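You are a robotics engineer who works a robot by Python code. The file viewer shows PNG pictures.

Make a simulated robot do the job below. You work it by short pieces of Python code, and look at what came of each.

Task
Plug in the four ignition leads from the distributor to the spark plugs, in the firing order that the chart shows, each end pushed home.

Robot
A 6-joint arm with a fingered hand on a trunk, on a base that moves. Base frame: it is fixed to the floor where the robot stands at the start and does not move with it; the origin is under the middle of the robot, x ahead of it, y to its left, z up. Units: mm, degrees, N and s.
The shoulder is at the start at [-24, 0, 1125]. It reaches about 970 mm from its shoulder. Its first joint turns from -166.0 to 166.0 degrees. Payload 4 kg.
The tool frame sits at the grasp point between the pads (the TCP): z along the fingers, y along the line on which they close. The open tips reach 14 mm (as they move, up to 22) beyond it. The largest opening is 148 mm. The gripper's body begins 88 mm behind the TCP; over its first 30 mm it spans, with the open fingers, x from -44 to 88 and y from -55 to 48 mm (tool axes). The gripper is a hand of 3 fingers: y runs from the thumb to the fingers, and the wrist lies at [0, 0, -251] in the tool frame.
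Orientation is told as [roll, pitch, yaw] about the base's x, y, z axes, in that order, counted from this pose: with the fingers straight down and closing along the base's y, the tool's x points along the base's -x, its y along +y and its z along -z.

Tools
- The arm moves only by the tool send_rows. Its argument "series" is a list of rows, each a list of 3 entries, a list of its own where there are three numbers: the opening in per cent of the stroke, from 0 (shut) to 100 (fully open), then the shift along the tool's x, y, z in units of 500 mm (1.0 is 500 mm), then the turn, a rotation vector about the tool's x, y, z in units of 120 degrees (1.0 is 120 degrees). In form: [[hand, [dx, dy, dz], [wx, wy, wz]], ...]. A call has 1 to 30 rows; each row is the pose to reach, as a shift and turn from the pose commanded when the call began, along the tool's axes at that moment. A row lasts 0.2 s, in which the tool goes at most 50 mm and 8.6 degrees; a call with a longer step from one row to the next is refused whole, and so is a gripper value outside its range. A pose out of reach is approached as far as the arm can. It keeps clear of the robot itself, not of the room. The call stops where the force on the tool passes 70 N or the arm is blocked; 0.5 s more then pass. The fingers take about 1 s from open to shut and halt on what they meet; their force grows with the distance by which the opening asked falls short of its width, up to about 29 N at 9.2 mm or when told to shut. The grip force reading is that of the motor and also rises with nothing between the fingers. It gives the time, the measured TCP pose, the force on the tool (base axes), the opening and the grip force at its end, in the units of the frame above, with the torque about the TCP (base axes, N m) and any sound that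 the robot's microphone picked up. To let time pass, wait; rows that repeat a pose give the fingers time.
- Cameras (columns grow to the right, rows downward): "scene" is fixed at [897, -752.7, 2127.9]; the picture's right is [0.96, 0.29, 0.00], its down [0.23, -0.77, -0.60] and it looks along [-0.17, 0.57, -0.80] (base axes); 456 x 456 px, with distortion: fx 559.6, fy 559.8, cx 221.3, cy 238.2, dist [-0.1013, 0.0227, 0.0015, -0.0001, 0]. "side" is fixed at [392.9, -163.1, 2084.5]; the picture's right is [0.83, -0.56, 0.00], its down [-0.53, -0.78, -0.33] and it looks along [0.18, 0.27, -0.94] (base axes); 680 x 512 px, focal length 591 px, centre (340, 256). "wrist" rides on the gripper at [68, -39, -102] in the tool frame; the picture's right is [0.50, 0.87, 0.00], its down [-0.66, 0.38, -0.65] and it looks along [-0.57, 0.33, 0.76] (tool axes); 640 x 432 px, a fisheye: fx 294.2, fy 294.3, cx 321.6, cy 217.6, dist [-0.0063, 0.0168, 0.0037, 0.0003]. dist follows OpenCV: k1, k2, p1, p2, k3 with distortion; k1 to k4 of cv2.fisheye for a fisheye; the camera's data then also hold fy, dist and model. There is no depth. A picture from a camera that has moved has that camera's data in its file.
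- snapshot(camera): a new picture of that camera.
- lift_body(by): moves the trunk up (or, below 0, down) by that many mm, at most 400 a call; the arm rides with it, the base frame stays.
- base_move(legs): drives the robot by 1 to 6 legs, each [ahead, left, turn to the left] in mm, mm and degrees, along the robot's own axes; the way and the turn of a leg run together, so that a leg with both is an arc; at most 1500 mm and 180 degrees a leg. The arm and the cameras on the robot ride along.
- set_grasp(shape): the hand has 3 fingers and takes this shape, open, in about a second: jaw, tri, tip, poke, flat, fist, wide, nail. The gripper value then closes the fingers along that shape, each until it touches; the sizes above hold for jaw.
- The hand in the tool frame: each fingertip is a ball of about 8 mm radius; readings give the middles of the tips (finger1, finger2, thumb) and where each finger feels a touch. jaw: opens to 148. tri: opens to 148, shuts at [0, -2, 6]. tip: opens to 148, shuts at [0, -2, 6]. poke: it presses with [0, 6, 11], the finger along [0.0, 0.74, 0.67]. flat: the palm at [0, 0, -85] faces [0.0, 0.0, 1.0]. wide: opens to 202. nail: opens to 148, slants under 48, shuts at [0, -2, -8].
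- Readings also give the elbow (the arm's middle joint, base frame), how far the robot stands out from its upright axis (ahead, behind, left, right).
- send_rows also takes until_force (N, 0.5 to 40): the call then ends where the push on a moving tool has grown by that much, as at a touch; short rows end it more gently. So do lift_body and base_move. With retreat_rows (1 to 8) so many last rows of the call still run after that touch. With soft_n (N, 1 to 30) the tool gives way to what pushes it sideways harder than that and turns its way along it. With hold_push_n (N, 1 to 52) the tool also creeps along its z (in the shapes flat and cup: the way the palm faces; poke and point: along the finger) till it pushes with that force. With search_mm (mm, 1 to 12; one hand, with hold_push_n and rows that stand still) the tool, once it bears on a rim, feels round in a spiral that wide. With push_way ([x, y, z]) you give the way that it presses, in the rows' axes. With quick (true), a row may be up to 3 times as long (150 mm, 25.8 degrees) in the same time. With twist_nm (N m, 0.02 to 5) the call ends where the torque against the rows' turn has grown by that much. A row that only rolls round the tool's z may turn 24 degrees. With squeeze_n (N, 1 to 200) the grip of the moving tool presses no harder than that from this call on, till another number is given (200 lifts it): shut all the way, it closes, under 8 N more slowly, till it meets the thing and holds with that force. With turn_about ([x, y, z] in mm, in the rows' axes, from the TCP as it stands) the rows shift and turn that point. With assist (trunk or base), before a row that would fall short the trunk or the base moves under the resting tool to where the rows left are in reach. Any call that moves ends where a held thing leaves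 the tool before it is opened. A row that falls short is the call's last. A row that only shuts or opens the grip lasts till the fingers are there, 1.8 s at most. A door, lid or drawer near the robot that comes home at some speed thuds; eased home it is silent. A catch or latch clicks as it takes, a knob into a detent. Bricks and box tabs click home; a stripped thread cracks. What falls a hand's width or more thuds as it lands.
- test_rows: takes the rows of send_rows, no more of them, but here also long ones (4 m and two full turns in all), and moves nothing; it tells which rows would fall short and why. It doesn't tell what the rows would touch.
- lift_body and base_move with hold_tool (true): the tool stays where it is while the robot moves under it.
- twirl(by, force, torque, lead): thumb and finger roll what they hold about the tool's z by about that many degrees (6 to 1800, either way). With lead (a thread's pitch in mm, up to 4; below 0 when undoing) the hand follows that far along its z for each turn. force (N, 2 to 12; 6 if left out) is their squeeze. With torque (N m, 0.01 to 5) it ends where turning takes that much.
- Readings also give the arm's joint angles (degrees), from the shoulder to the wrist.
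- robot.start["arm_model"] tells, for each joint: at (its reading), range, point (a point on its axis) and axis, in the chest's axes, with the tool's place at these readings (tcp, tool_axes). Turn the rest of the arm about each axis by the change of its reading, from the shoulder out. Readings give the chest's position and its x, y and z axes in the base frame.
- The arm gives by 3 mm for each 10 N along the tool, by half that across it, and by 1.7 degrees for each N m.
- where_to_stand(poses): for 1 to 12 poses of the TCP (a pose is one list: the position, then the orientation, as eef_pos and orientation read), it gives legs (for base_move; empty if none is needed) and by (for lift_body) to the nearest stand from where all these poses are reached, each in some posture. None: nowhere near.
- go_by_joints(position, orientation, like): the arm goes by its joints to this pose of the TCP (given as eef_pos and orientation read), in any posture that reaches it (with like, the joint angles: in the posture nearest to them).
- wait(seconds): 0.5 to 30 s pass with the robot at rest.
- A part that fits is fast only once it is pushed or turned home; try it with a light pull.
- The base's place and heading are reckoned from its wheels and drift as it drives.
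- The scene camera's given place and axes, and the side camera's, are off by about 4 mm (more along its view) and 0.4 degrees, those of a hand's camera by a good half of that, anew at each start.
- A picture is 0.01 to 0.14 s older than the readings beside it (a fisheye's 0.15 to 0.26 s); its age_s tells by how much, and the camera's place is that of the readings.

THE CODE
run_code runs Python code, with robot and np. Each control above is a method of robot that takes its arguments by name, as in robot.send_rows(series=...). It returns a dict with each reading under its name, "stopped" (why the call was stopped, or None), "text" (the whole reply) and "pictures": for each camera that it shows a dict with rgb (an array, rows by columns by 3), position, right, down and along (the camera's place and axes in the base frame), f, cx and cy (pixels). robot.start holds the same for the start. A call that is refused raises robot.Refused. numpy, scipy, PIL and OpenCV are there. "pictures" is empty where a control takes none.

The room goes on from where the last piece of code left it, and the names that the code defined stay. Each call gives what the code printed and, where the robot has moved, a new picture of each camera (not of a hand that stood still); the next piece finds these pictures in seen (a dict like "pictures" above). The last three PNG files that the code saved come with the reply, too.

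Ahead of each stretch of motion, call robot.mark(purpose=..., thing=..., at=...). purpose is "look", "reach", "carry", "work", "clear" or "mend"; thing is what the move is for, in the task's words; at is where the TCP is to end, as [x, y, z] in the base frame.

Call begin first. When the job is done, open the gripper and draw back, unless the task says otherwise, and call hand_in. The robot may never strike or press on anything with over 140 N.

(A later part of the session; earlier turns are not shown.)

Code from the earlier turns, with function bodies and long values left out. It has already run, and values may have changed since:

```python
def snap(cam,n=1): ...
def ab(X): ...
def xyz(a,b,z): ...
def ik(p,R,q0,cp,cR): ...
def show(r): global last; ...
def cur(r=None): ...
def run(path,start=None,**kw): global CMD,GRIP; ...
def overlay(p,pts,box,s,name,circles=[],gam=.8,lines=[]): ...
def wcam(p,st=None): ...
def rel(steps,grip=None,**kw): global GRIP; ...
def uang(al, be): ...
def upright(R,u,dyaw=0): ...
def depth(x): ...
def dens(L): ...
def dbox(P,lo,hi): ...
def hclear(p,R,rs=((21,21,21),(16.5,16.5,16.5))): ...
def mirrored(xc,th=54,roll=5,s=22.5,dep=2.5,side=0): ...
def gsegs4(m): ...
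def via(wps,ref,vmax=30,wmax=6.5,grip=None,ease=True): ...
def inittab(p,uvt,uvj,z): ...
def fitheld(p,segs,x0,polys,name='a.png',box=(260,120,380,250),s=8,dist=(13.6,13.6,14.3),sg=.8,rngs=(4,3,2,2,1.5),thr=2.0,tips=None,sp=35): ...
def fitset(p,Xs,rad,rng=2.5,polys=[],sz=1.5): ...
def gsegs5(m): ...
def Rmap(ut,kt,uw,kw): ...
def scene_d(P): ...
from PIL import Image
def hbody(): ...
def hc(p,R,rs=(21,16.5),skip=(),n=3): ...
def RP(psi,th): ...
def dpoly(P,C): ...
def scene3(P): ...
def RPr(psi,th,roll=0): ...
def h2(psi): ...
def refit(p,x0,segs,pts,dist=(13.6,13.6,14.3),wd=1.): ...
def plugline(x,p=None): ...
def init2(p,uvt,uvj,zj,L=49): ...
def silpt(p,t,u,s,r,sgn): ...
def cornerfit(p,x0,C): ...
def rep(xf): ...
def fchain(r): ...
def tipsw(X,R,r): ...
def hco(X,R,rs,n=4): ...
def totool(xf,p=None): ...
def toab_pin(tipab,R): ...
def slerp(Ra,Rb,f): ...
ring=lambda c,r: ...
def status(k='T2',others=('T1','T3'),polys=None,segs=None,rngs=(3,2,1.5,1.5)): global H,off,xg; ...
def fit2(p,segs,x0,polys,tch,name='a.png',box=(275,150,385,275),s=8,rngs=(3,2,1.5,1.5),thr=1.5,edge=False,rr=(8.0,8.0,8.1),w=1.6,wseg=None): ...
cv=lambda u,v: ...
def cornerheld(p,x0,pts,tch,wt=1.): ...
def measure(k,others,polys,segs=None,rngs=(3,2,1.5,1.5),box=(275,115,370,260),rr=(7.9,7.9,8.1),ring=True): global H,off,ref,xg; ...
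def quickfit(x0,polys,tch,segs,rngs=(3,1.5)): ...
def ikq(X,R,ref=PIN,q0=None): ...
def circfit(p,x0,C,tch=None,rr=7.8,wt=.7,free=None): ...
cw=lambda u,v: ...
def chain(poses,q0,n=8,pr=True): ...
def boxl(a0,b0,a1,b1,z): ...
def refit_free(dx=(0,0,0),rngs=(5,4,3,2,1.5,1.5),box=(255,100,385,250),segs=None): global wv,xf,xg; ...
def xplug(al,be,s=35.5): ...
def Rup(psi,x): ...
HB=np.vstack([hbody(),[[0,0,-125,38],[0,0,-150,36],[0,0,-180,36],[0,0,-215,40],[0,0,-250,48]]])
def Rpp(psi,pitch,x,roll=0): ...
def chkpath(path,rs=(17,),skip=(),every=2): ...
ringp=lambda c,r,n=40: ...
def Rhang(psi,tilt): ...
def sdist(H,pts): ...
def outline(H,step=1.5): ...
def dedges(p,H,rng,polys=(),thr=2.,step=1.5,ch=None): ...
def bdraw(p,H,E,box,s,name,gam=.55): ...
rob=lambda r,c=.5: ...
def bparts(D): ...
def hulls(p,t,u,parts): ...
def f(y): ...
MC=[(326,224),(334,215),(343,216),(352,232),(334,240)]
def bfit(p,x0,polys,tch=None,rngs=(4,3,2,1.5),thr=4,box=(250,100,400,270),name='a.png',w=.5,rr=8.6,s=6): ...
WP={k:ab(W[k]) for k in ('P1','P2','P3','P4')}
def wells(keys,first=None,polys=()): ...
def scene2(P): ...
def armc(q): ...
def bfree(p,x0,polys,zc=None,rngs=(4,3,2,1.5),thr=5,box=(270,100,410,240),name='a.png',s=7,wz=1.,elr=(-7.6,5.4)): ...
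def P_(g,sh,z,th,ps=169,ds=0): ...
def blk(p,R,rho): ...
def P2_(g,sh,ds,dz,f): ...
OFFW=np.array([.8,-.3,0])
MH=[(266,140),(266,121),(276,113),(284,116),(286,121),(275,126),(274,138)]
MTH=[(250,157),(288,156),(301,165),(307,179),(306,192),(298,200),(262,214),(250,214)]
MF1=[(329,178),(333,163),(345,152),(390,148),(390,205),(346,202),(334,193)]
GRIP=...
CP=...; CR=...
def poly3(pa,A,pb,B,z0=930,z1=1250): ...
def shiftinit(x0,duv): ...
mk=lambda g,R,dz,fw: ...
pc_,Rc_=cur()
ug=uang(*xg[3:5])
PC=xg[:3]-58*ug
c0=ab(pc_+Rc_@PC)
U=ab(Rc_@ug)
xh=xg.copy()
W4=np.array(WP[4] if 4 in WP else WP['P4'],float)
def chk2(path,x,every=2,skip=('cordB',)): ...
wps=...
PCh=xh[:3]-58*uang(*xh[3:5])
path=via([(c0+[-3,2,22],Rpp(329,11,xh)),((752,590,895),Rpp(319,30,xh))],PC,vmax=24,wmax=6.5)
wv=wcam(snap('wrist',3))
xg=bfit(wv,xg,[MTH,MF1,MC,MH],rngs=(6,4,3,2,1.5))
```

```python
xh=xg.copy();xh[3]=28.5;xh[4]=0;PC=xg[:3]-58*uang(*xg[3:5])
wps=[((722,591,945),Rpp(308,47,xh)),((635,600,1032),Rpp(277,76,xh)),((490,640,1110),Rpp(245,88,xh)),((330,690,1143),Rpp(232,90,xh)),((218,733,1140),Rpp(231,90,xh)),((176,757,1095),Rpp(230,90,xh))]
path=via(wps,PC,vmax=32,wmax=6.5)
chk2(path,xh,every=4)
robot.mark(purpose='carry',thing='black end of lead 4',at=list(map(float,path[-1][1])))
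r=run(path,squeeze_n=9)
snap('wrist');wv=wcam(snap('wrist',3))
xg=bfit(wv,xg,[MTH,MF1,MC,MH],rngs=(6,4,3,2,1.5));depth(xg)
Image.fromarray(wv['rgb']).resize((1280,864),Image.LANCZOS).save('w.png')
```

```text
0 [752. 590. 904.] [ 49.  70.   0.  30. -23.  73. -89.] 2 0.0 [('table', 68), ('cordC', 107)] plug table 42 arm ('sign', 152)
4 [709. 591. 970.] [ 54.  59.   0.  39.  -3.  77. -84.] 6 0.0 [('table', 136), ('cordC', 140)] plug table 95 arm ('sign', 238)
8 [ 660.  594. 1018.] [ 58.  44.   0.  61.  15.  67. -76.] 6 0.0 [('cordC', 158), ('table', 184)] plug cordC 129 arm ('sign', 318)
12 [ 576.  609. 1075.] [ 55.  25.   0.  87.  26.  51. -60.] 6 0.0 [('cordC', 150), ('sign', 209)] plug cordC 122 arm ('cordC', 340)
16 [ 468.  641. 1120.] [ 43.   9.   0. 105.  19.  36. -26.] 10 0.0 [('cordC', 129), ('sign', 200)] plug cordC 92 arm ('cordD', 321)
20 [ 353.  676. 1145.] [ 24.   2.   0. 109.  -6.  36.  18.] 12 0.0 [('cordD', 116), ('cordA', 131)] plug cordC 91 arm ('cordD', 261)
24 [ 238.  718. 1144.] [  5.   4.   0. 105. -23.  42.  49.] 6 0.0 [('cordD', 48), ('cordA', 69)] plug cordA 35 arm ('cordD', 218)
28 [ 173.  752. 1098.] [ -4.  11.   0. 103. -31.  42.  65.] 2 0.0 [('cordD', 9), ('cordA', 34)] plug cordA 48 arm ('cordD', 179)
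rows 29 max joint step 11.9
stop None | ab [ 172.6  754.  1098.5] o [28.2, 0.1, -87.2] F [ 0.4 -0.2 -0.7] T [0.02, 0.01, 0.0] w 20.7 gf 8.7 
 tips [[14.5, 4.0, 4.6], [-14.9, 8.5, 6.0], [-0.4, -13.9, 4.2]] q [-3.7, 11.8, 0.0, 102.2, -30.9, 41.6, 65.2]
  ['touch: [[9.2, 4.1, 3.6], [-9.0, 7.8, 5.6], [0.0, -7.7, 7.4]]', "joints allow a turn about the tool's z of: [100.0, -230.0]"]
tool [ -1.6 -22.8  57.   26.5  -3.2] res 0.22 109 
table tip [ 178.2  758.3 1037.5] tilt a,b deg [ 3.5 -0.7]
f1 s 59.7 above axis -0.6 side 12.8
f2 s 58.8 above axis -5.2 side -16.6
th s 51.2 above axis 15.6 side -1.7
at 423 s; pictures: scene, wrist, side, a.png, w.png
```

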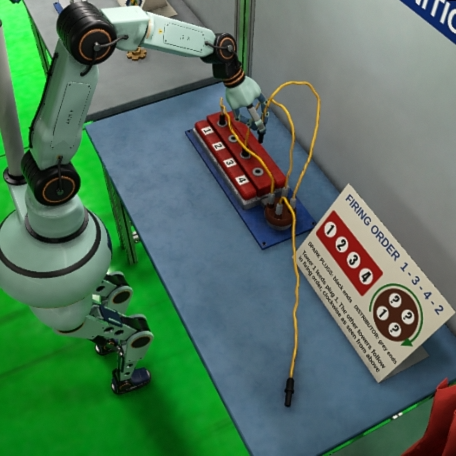

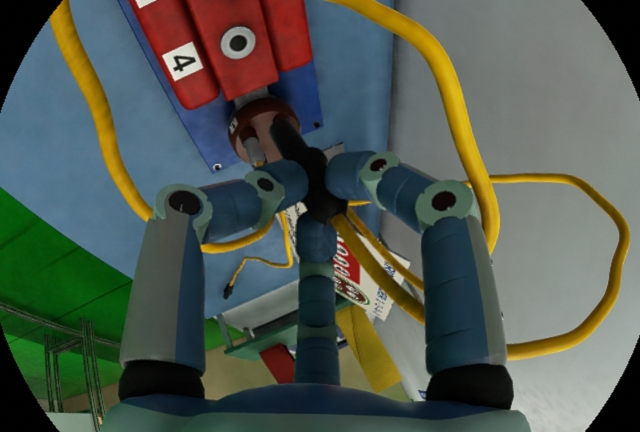

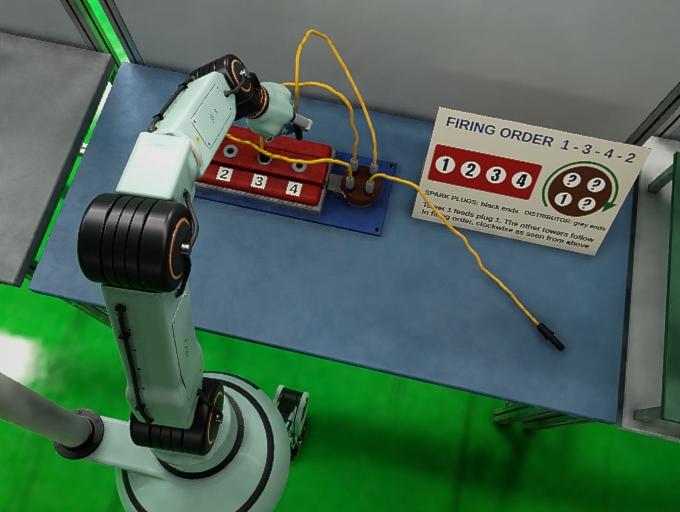

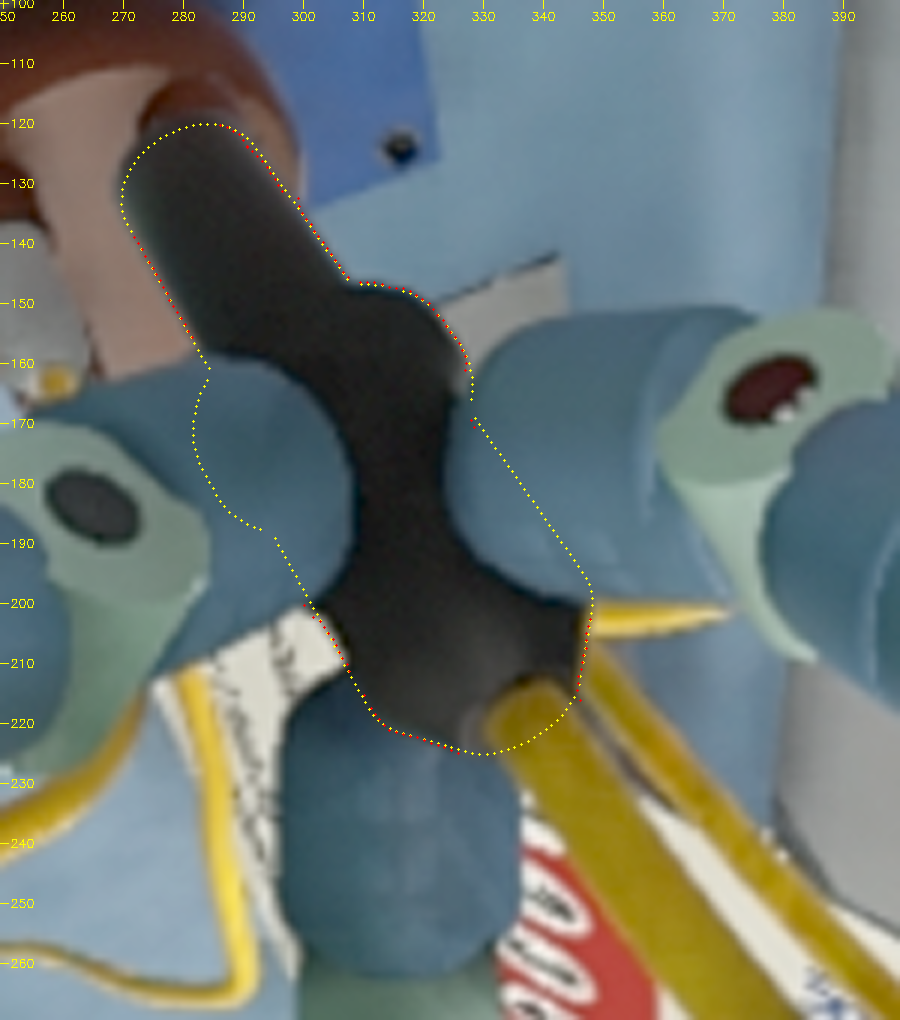

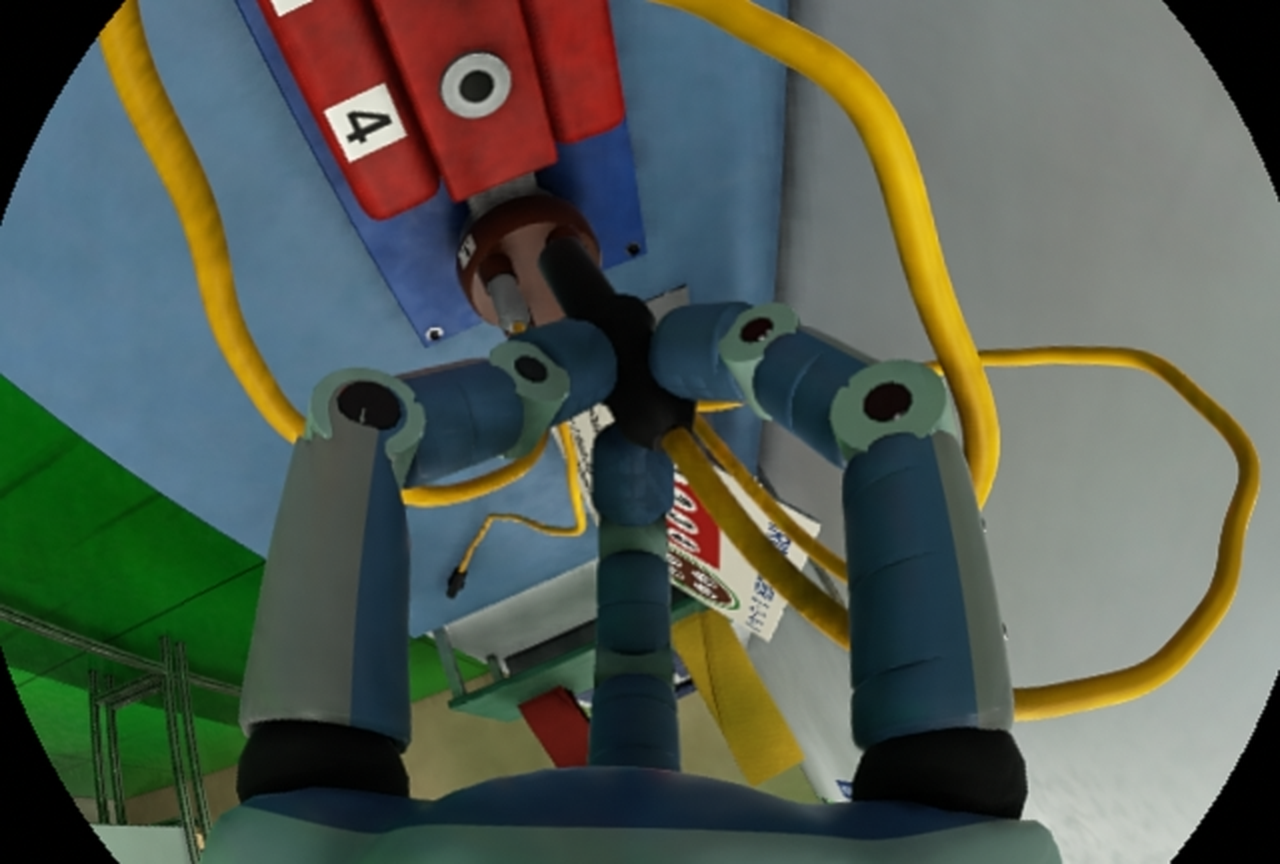

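```python
print(OFFW)
d4,uv=wells(['P4'])
xh=np.array([.3,-23.6,56.,27.5,-.8])
H=W4+d4*[1,1,0];print(H)
tipT=xh[:3]
wps=[((H[0]+1,H[1]+2,985),Rpp(229,90,xh)),((H[0],H[1],914),Rpp(228,90,xh))]
path=via(wps,tipT,vmax=22,wmax=5)
chk2(path,xh,every=3)
robot.mark(purpose='carry',thing='black end of lead 4',at=list(map(float,path[-1][1])))
r=run(path,squeeze_n=9)
snap('wrist');wv=wcam(snap('wrist',3))
xg=bfit(wv,xh,[MTH,MF1,MC,MH],rngs=(4,3,2,1.5));depth(xg)
Image.fromarray(wv['rgb']).resize((1280,864),Image.LANCZOS).save('w.png')
```

```text
[ 0.8 -0.3  0. ]
P4 [0.6 0.8 0. ] 16.3 [0.8 0.7 0. ] 7.9
offset [0.3 0.7 1. ] res 0.0
[169.5 762.8 902.5]
0 [ 172.  755. 1091.] [ -4.  12.   0. 102. -31.  41.  66.] 1 0.0 [('cordD', 3), ('cordA', 29)] plug cordA 52 arm ('cordD', 172)
3 [ 168.  760. 1033.] [ -4.  18.   0. 105. -35.  35.  73.] 3 0.0 [('cordA', -1), ('cordD', 17)] plug cordD 64 arm ('cordD', 129)
6 [167. 759. 981.] [ -4.  22.   0. 107. -43.  30.  82.] 3 0.0 [('cordA', -6), ('cordD', 17)] plug ridge 18 arm ('cordA', 95)
7 [167. 758. 975.] [ -4.  23.   0. 108. -44.  29.  84.] 1 0.0 [('cordA', -11), ('cordD', 16)] plug ridge 12 arm ('cordA', 88)
rows 8 max joint step 3.6
stop None | ab [168.9 759.  972.2] o [28.1, 0.4, -88.8] F [-0.3 -0.4 -0.8] T [-0.01, -0.02, -0.06] w 20.7 gf 8.9 
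 tips [[14.5, 4.0, 4.6], [-14.9, 8.5, 6.0], [0.0, -13.3, 3.8]] q [-4.1, 23.2, 0.0, 107.8, -45.9, 28.9, 85.4]
  ['touch: [[7.6, 4.3, 4.5], [-10.2, 8.7, 4.2], [-0.3, -7.8, 6.8]]', "joints allow a turn about the tool's z of: [90.0, -250.0]"]
tool [  0.5 -22.4  58.2  26.7  -0.1] res 0.1 107 
table tip [173.3 765.3 910.3] tilt a,b deg [0.7 1.2]
f1 s 59.8 above axis 0.5 side 13.9
f2 s 60.5 above axis -4.1 side -15.5
th s 52.7 above axis 16.3 side -0.6
at 425 s; pictures: scene, wrist, side, a.png, w.png
```

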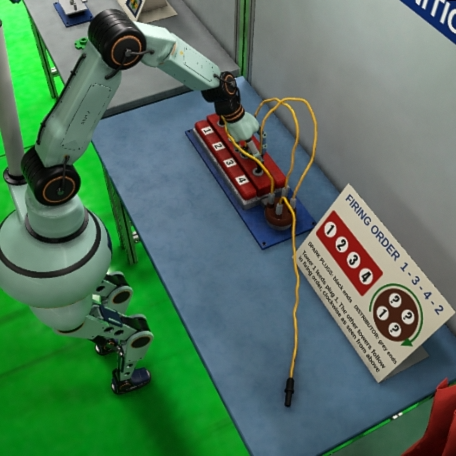

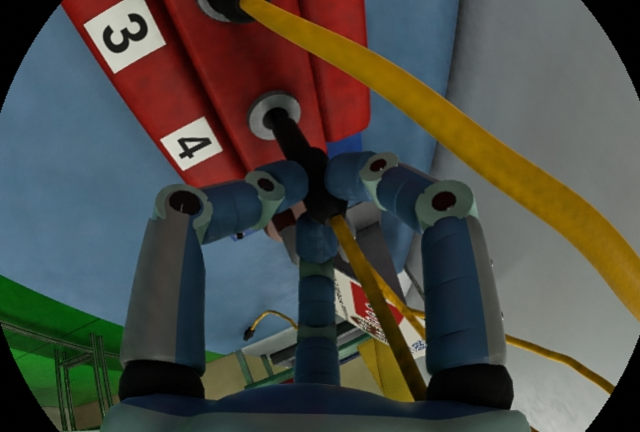

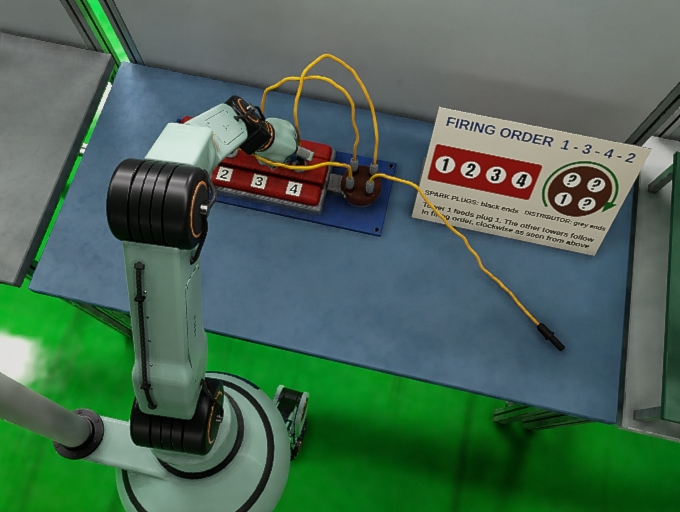

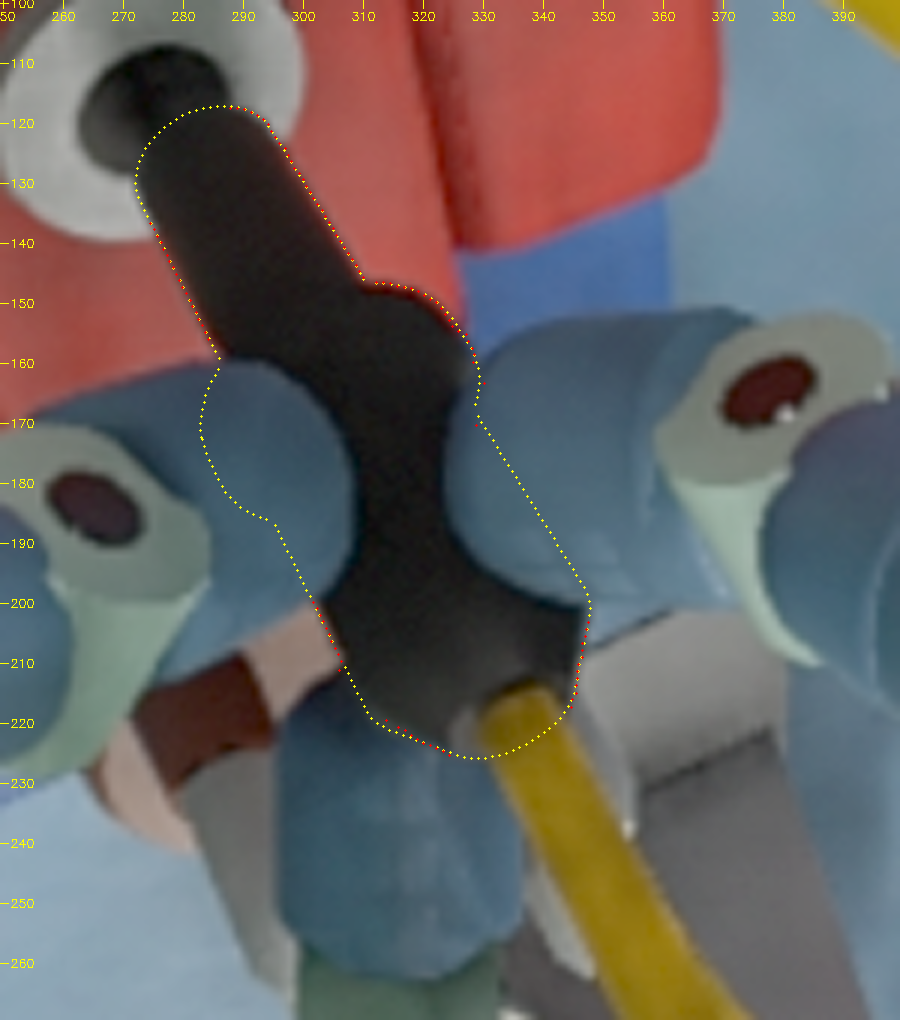

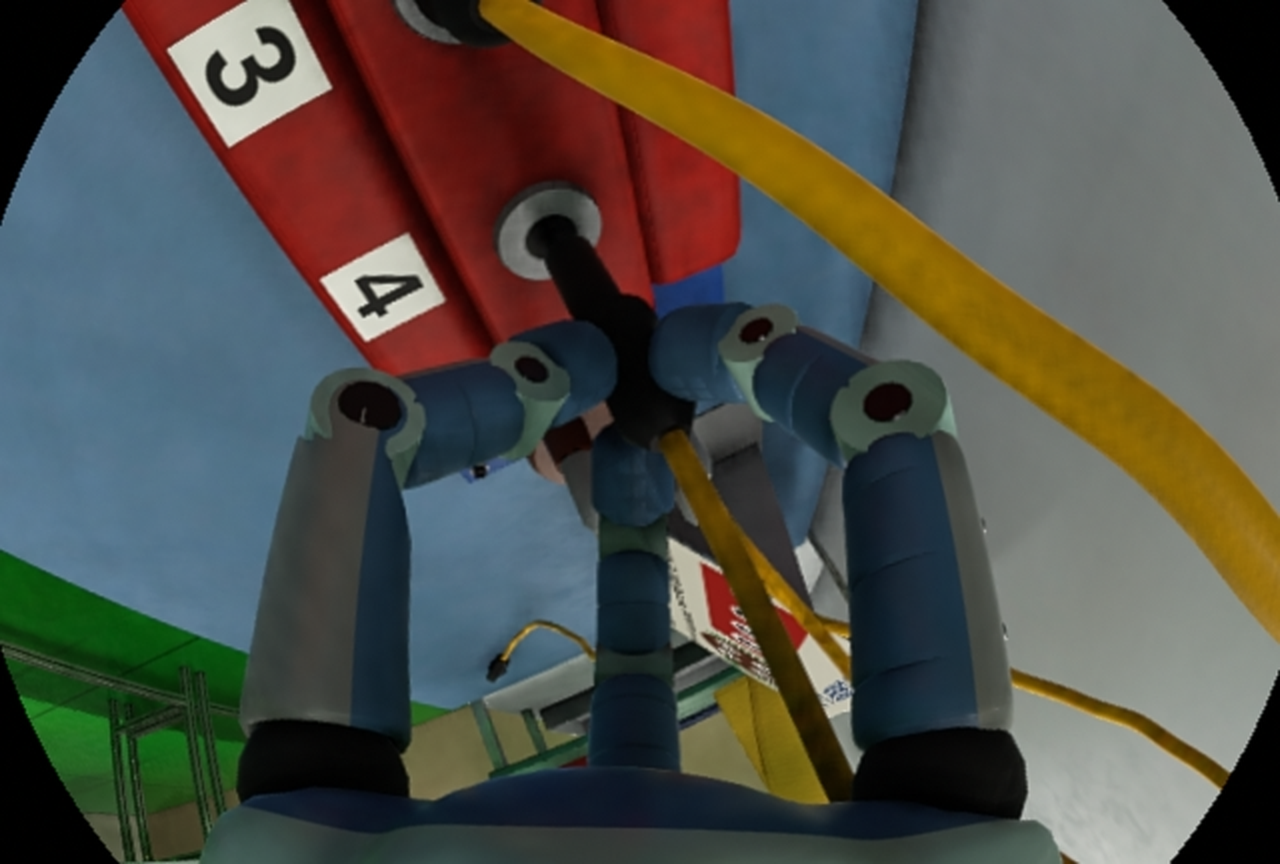

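```python
MS2=[(269,140),(270,122),(284,114),(298,119),(312,146),(284,156)]
d4,uv=wells(['P4'],polys=[MS2])
H=W4+d4*[1,1,0];print('H',H)
for tch,w in ((None,.5),(last['touch'],.5),(last['touch'],1.5)):
    xx=bfit(wv,xg,[MTH,MF1,MC,MH],tch=tch,w=w,rngs=(2,1.5))
ring=lambda c,r:np.array([xyz(c[0]+r*np.cos(t),c[1]+r*np.sin(t),c[2]) for t in np.linspace(0,2*np.pi,40)])
pp,R=wv['st'];tip=ab(pp+R@xg[:3])
overlay(wv,[xyz(*H),xyz(*tip)],(235,80,335,180),9,'b.png',gam=.5,lines=[ring(W4+d4,16.2),ring(W4+d4,7.7),ring(tip,7.2)])
```

```text
P4 [0.7 1.1 0. ] 16.1 [1.2 1.  0. ] 7.9
offset [0.2 0.9 1. ] res 0.0
H [169.4 763.  902.5]
tool [  0.5 -22.4  58.2  26.7  -0.1] res 0.1 106 
table tip [173.3 765.3 910.3] tilt a,b deg [0.7 1.2]
tool [  0.5 -22.5  58.5  27.1   0.2] res 0.11 106 (array([ 7.4, 10.9, 10.4]), array([60.2, 62.6, 52.7]))
table tip [173.3 765.3 910. ] tilt a,b deg [0.2 1.1]
tool [  1.6 -24.   58.1  29.1   2. ] res 0.15 102 (array([ 8.2,  9.9, 10.9]), array([60.3, 63.4, 52.7]))
table tip [171.5 765.  909.7] tilt a,b deg [-2.5  0.8]
at 425 s; pictures: a.png, b.png
```

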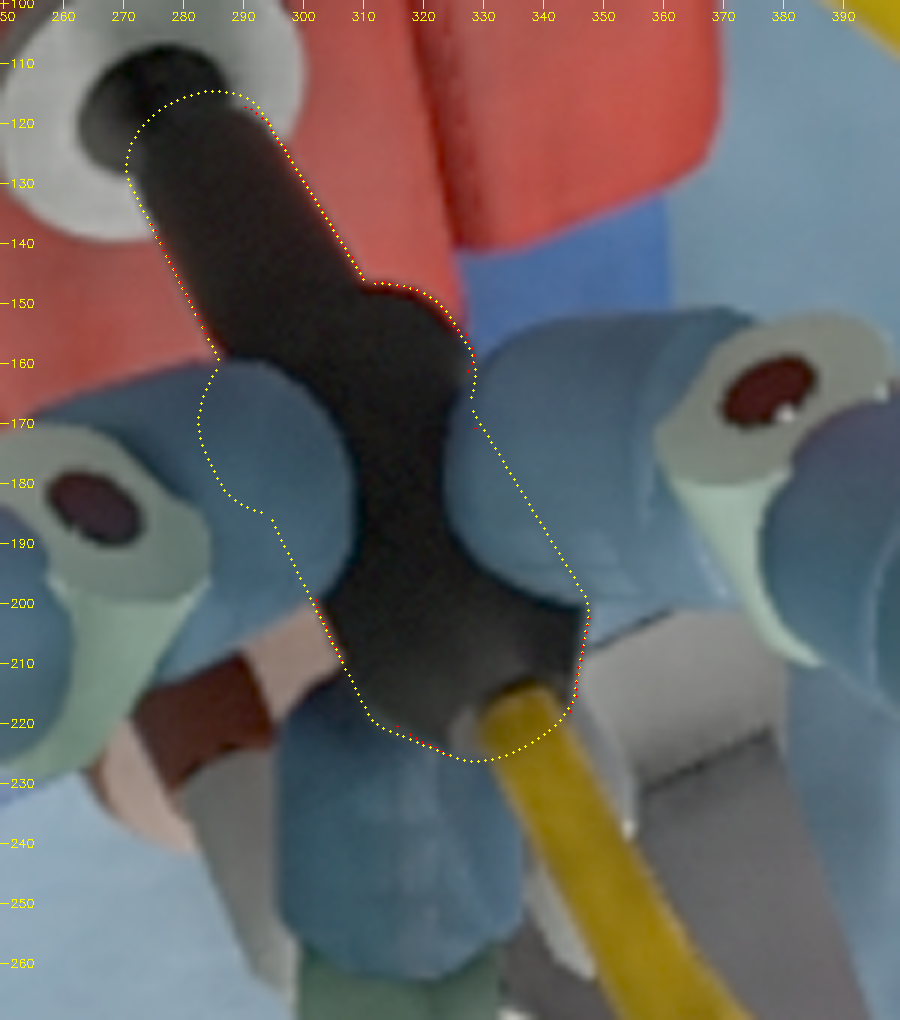

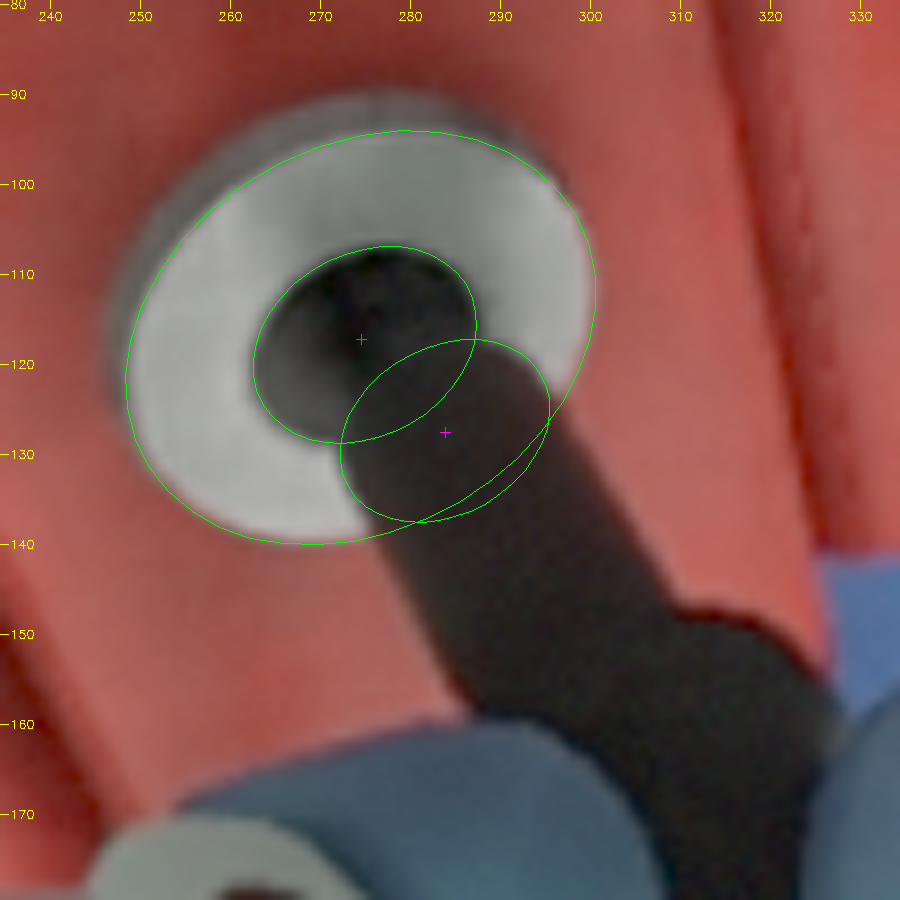

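```python
pc_,Rc_=cur();ug=uang(*xg[3:5]);Ru=upright(Rc_,ug);tipT=xg[:3]
H2=H+[.2,0,0]
path=[(GRIP,xyz(H2[0]+1.2,H2[1]+.7,909)-Ru@tipT,Ru)]+[(GRIP,xyz(H2[0],H2[1],z)-Ru@tipT,Ru) for z in (907,904.5,901.5,898,894,890,886)]
robot.mark(purpose='work',thing='black end of lead 4 into spark plug well 4',at=list(map(float,xyz(H2[0],H2[1],868)-Ru@tipT)))
r=run(path,until_force=5,squeeze_n=9)
snap('wrist');wv=wcam(snap('wrist',3))
pp,R=wv['st'];tip=ab(pp+R@xg[:3]);print(tip)
overlay(wv,[xyz(*H),xyz(*tip)],(235,90,375,230),7,'b.png',gam=.5,lines=[ring(W4+d4,16.2),ring(W4+d4,7.7),ring(tip,7.2)])
```

```text
stop stopped in row 8: the force on the tool changed by as much as was asked; the commanded pose now lies on the row's line, as far along as the tool got | ab [165.2 756.7 952.8] o [26.6, 0.1, -88.8] F [-0.6  0.8 -3.1] T [0.01, 0.0, -0.06] w 21.5 gf 8.8 
 tips [[14.2, 4.9, 5.2], [-14.9, 8.5, 6.0], [0.0, -13.3, 3.8]] q [-4.2, 25.5, 0.0, 107.2, -45.1, 28.2, 85.2]
  ['touch: [[7.6, 3.0, 3.3], [-9.4, 8.6, 4.2], [0.0, -8.4, 6.6]]', "joints allow a turn about the tool's z of: [80.0, -250.0]", "stopped in row 8: the force on the tool changed by as much as was asked; the commanded pose now lies on the row's line, as far along as the tool got"]
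[168.8 761.6 890.7]
at 428 s; pictures: scene, wrist, side, b.png
```

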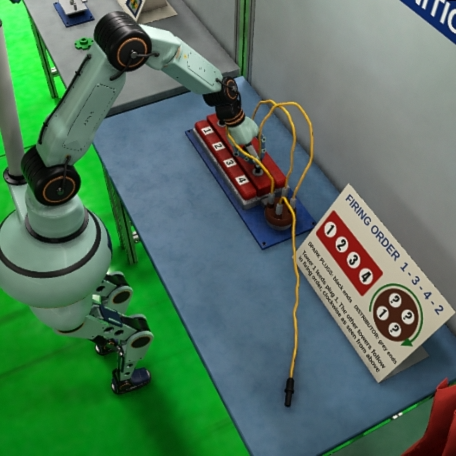

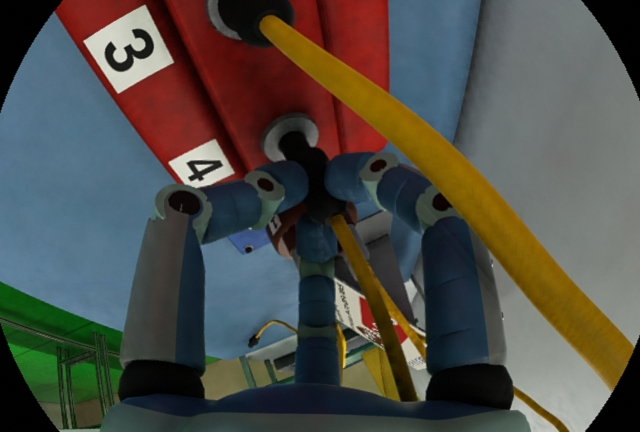

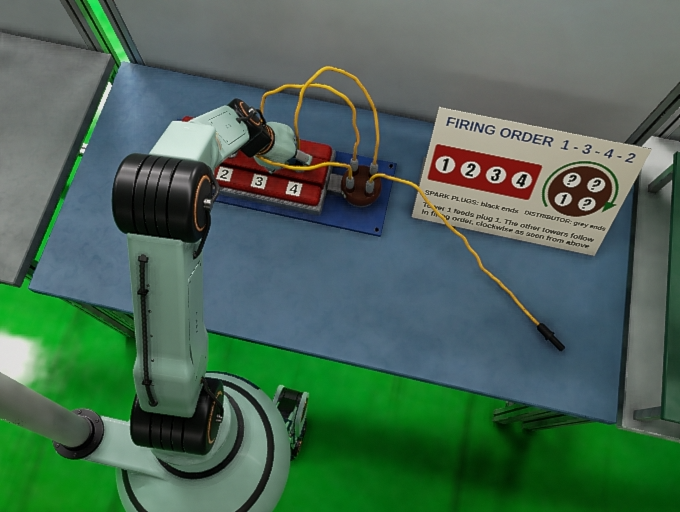

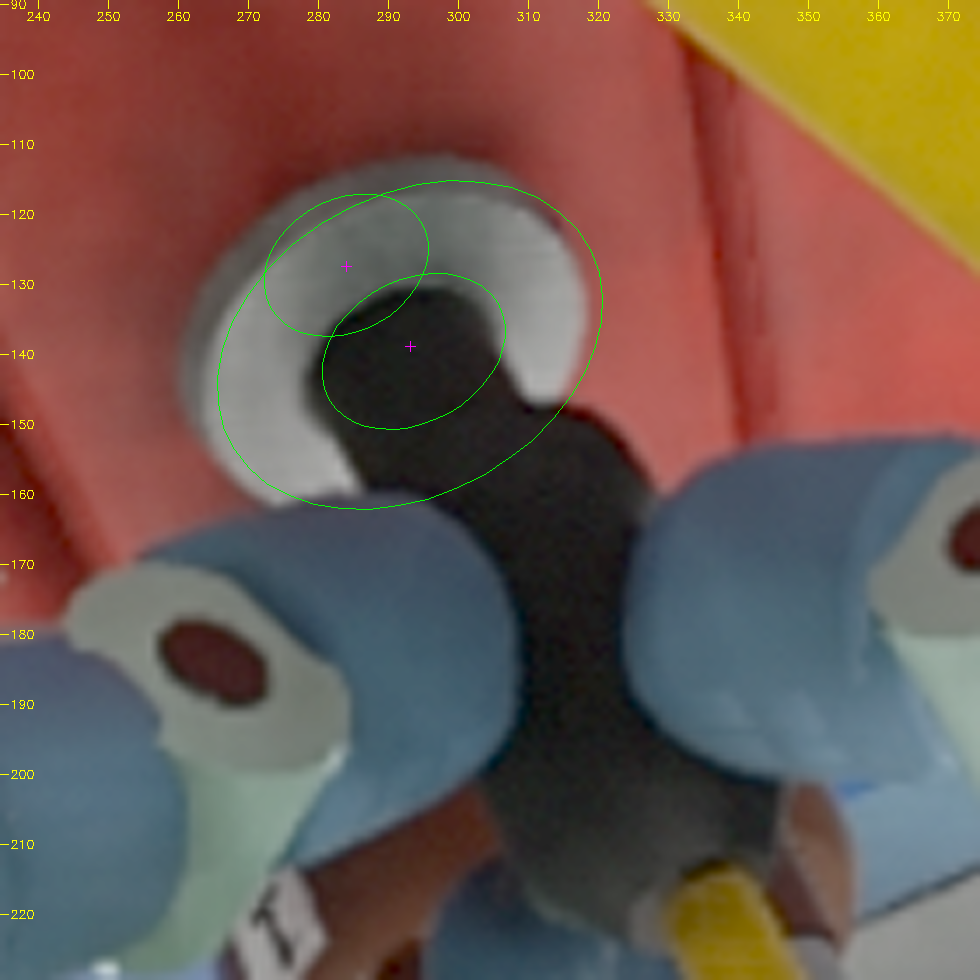

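```python
r=rel([(0,0,-d) for d in (2,6,10,14,18,22,26,30,34)],grip=3,squeeze_n=17,until_force=22)
snap('wrist');wv=wcam(snap('wrist',3))
pp,R=wv['st'];tip=ab(pp+R@xg[:3]);print(tip)
overlay(wv,[],(245,110,385,250),7,'b.png',gam=.45)
```

```text
stop stopped in row 9: the force on the tool changed by as much as was asked; the commanded pose now lies on the row's line, as far along as the tool got | ab [164.4 757.  930.6] o [26.7, 0.2, -89.0] F [-0.8 -3.6  4.4] T [-0.01, 0.01, -0.02] w 22.8 gf 16.4 
 tips [[12.2, 3.8, 2.3], [-15.4, 8.4, 3.8], [-0.2, -10.8, 1.8]] q [-4.3, 28.0, 0.0, 107.6, -49.4, 26.3, 90.2]
  ['touch: [[7.2, 3.9, 3.1], [-11.1, 7.3, 5.3], [0.0, -5.7, 4.9]]', "joints allow a turn about the tool's z of: [80.0, -260.0]", 'heard: snap', "stopped in row 9: the force on the tool changed by as much as was asked; the commanded pose now lies on the row's line, as far along as the tool got"]
[168.  762.1 868.6]
at 430 s; pictures: scene, wrist, side, b.png
```

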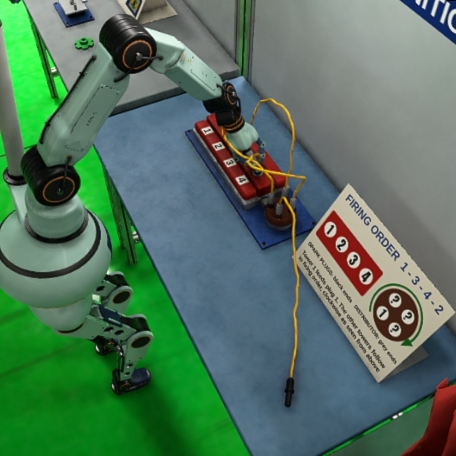

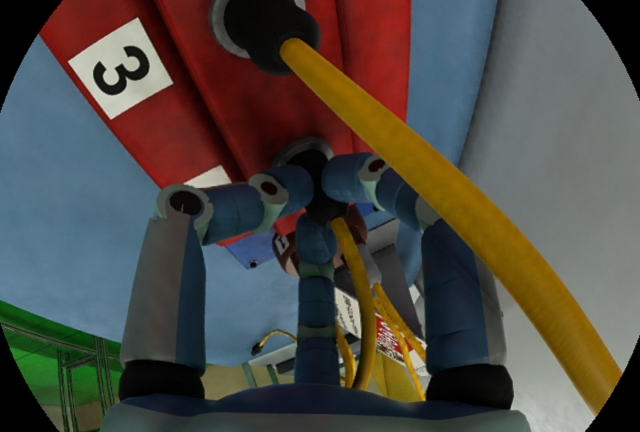

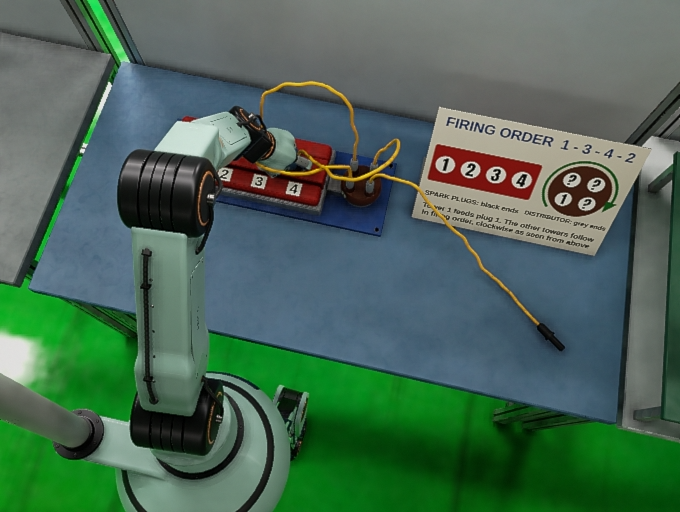

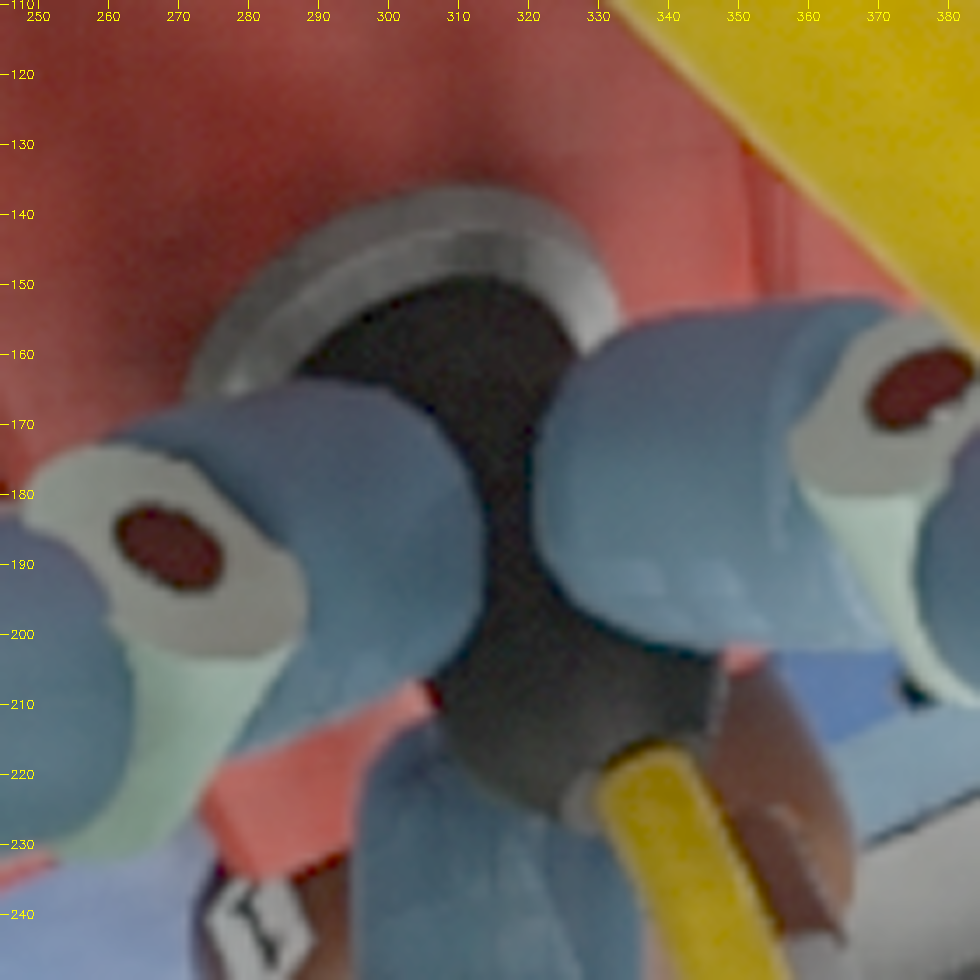

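```python
pc_,Rc_=cur()
robot.mark(purpose='work',thing='black end of lead 4 (light pull check)',at=list(map(float,pc_+[0,0,4])))
r=rel([(0,0,2.5),(0,0,4.5),(0,0,4.5),(0,0,4.5)],grip=3,squeeze_n=12)
snap('wrist');wv=wcam(snap('wrist',3))
overlay(wv,[],(245,110,385,250),7,'b.png',gam=.45)
sd=snap('side',4);sc=snap('scene',4)
overlay(sd,[],(220,70,440,230),5,'c.png',gam=.8);overlay(sc,[],(200,85,330,245),6,'d.png',gam=.8)
```

```text
stop None | ab [164.9 757.5 931.6] o [26.7, 0.2, -88.8] F [-1.6 -1.6 -2.6] T [0.04, 0.05, 0.01] w 20.4 gf 12.3 
 tips [[13.9, 4.0, 3.8], [-14.5, 7.9, 4.5], [0.0, -10.1, 2.8]] q [-4.2, 27.7, 0.0, 107.7, -48.9, 26.3, 89.5]
  ['mean force: [-2.11, 0.12, -2.59]', 'touch: [[8.2, 4.0, 4.4], [-9.4, 7.1, 5.6], [0.2, -6.0, 5.9]]', "joints allow a turn about the tool's z of: [80.0, -260.0]"]
at 431 s; pictures: scene, wrist, side, b.png, c.png, d.png
```

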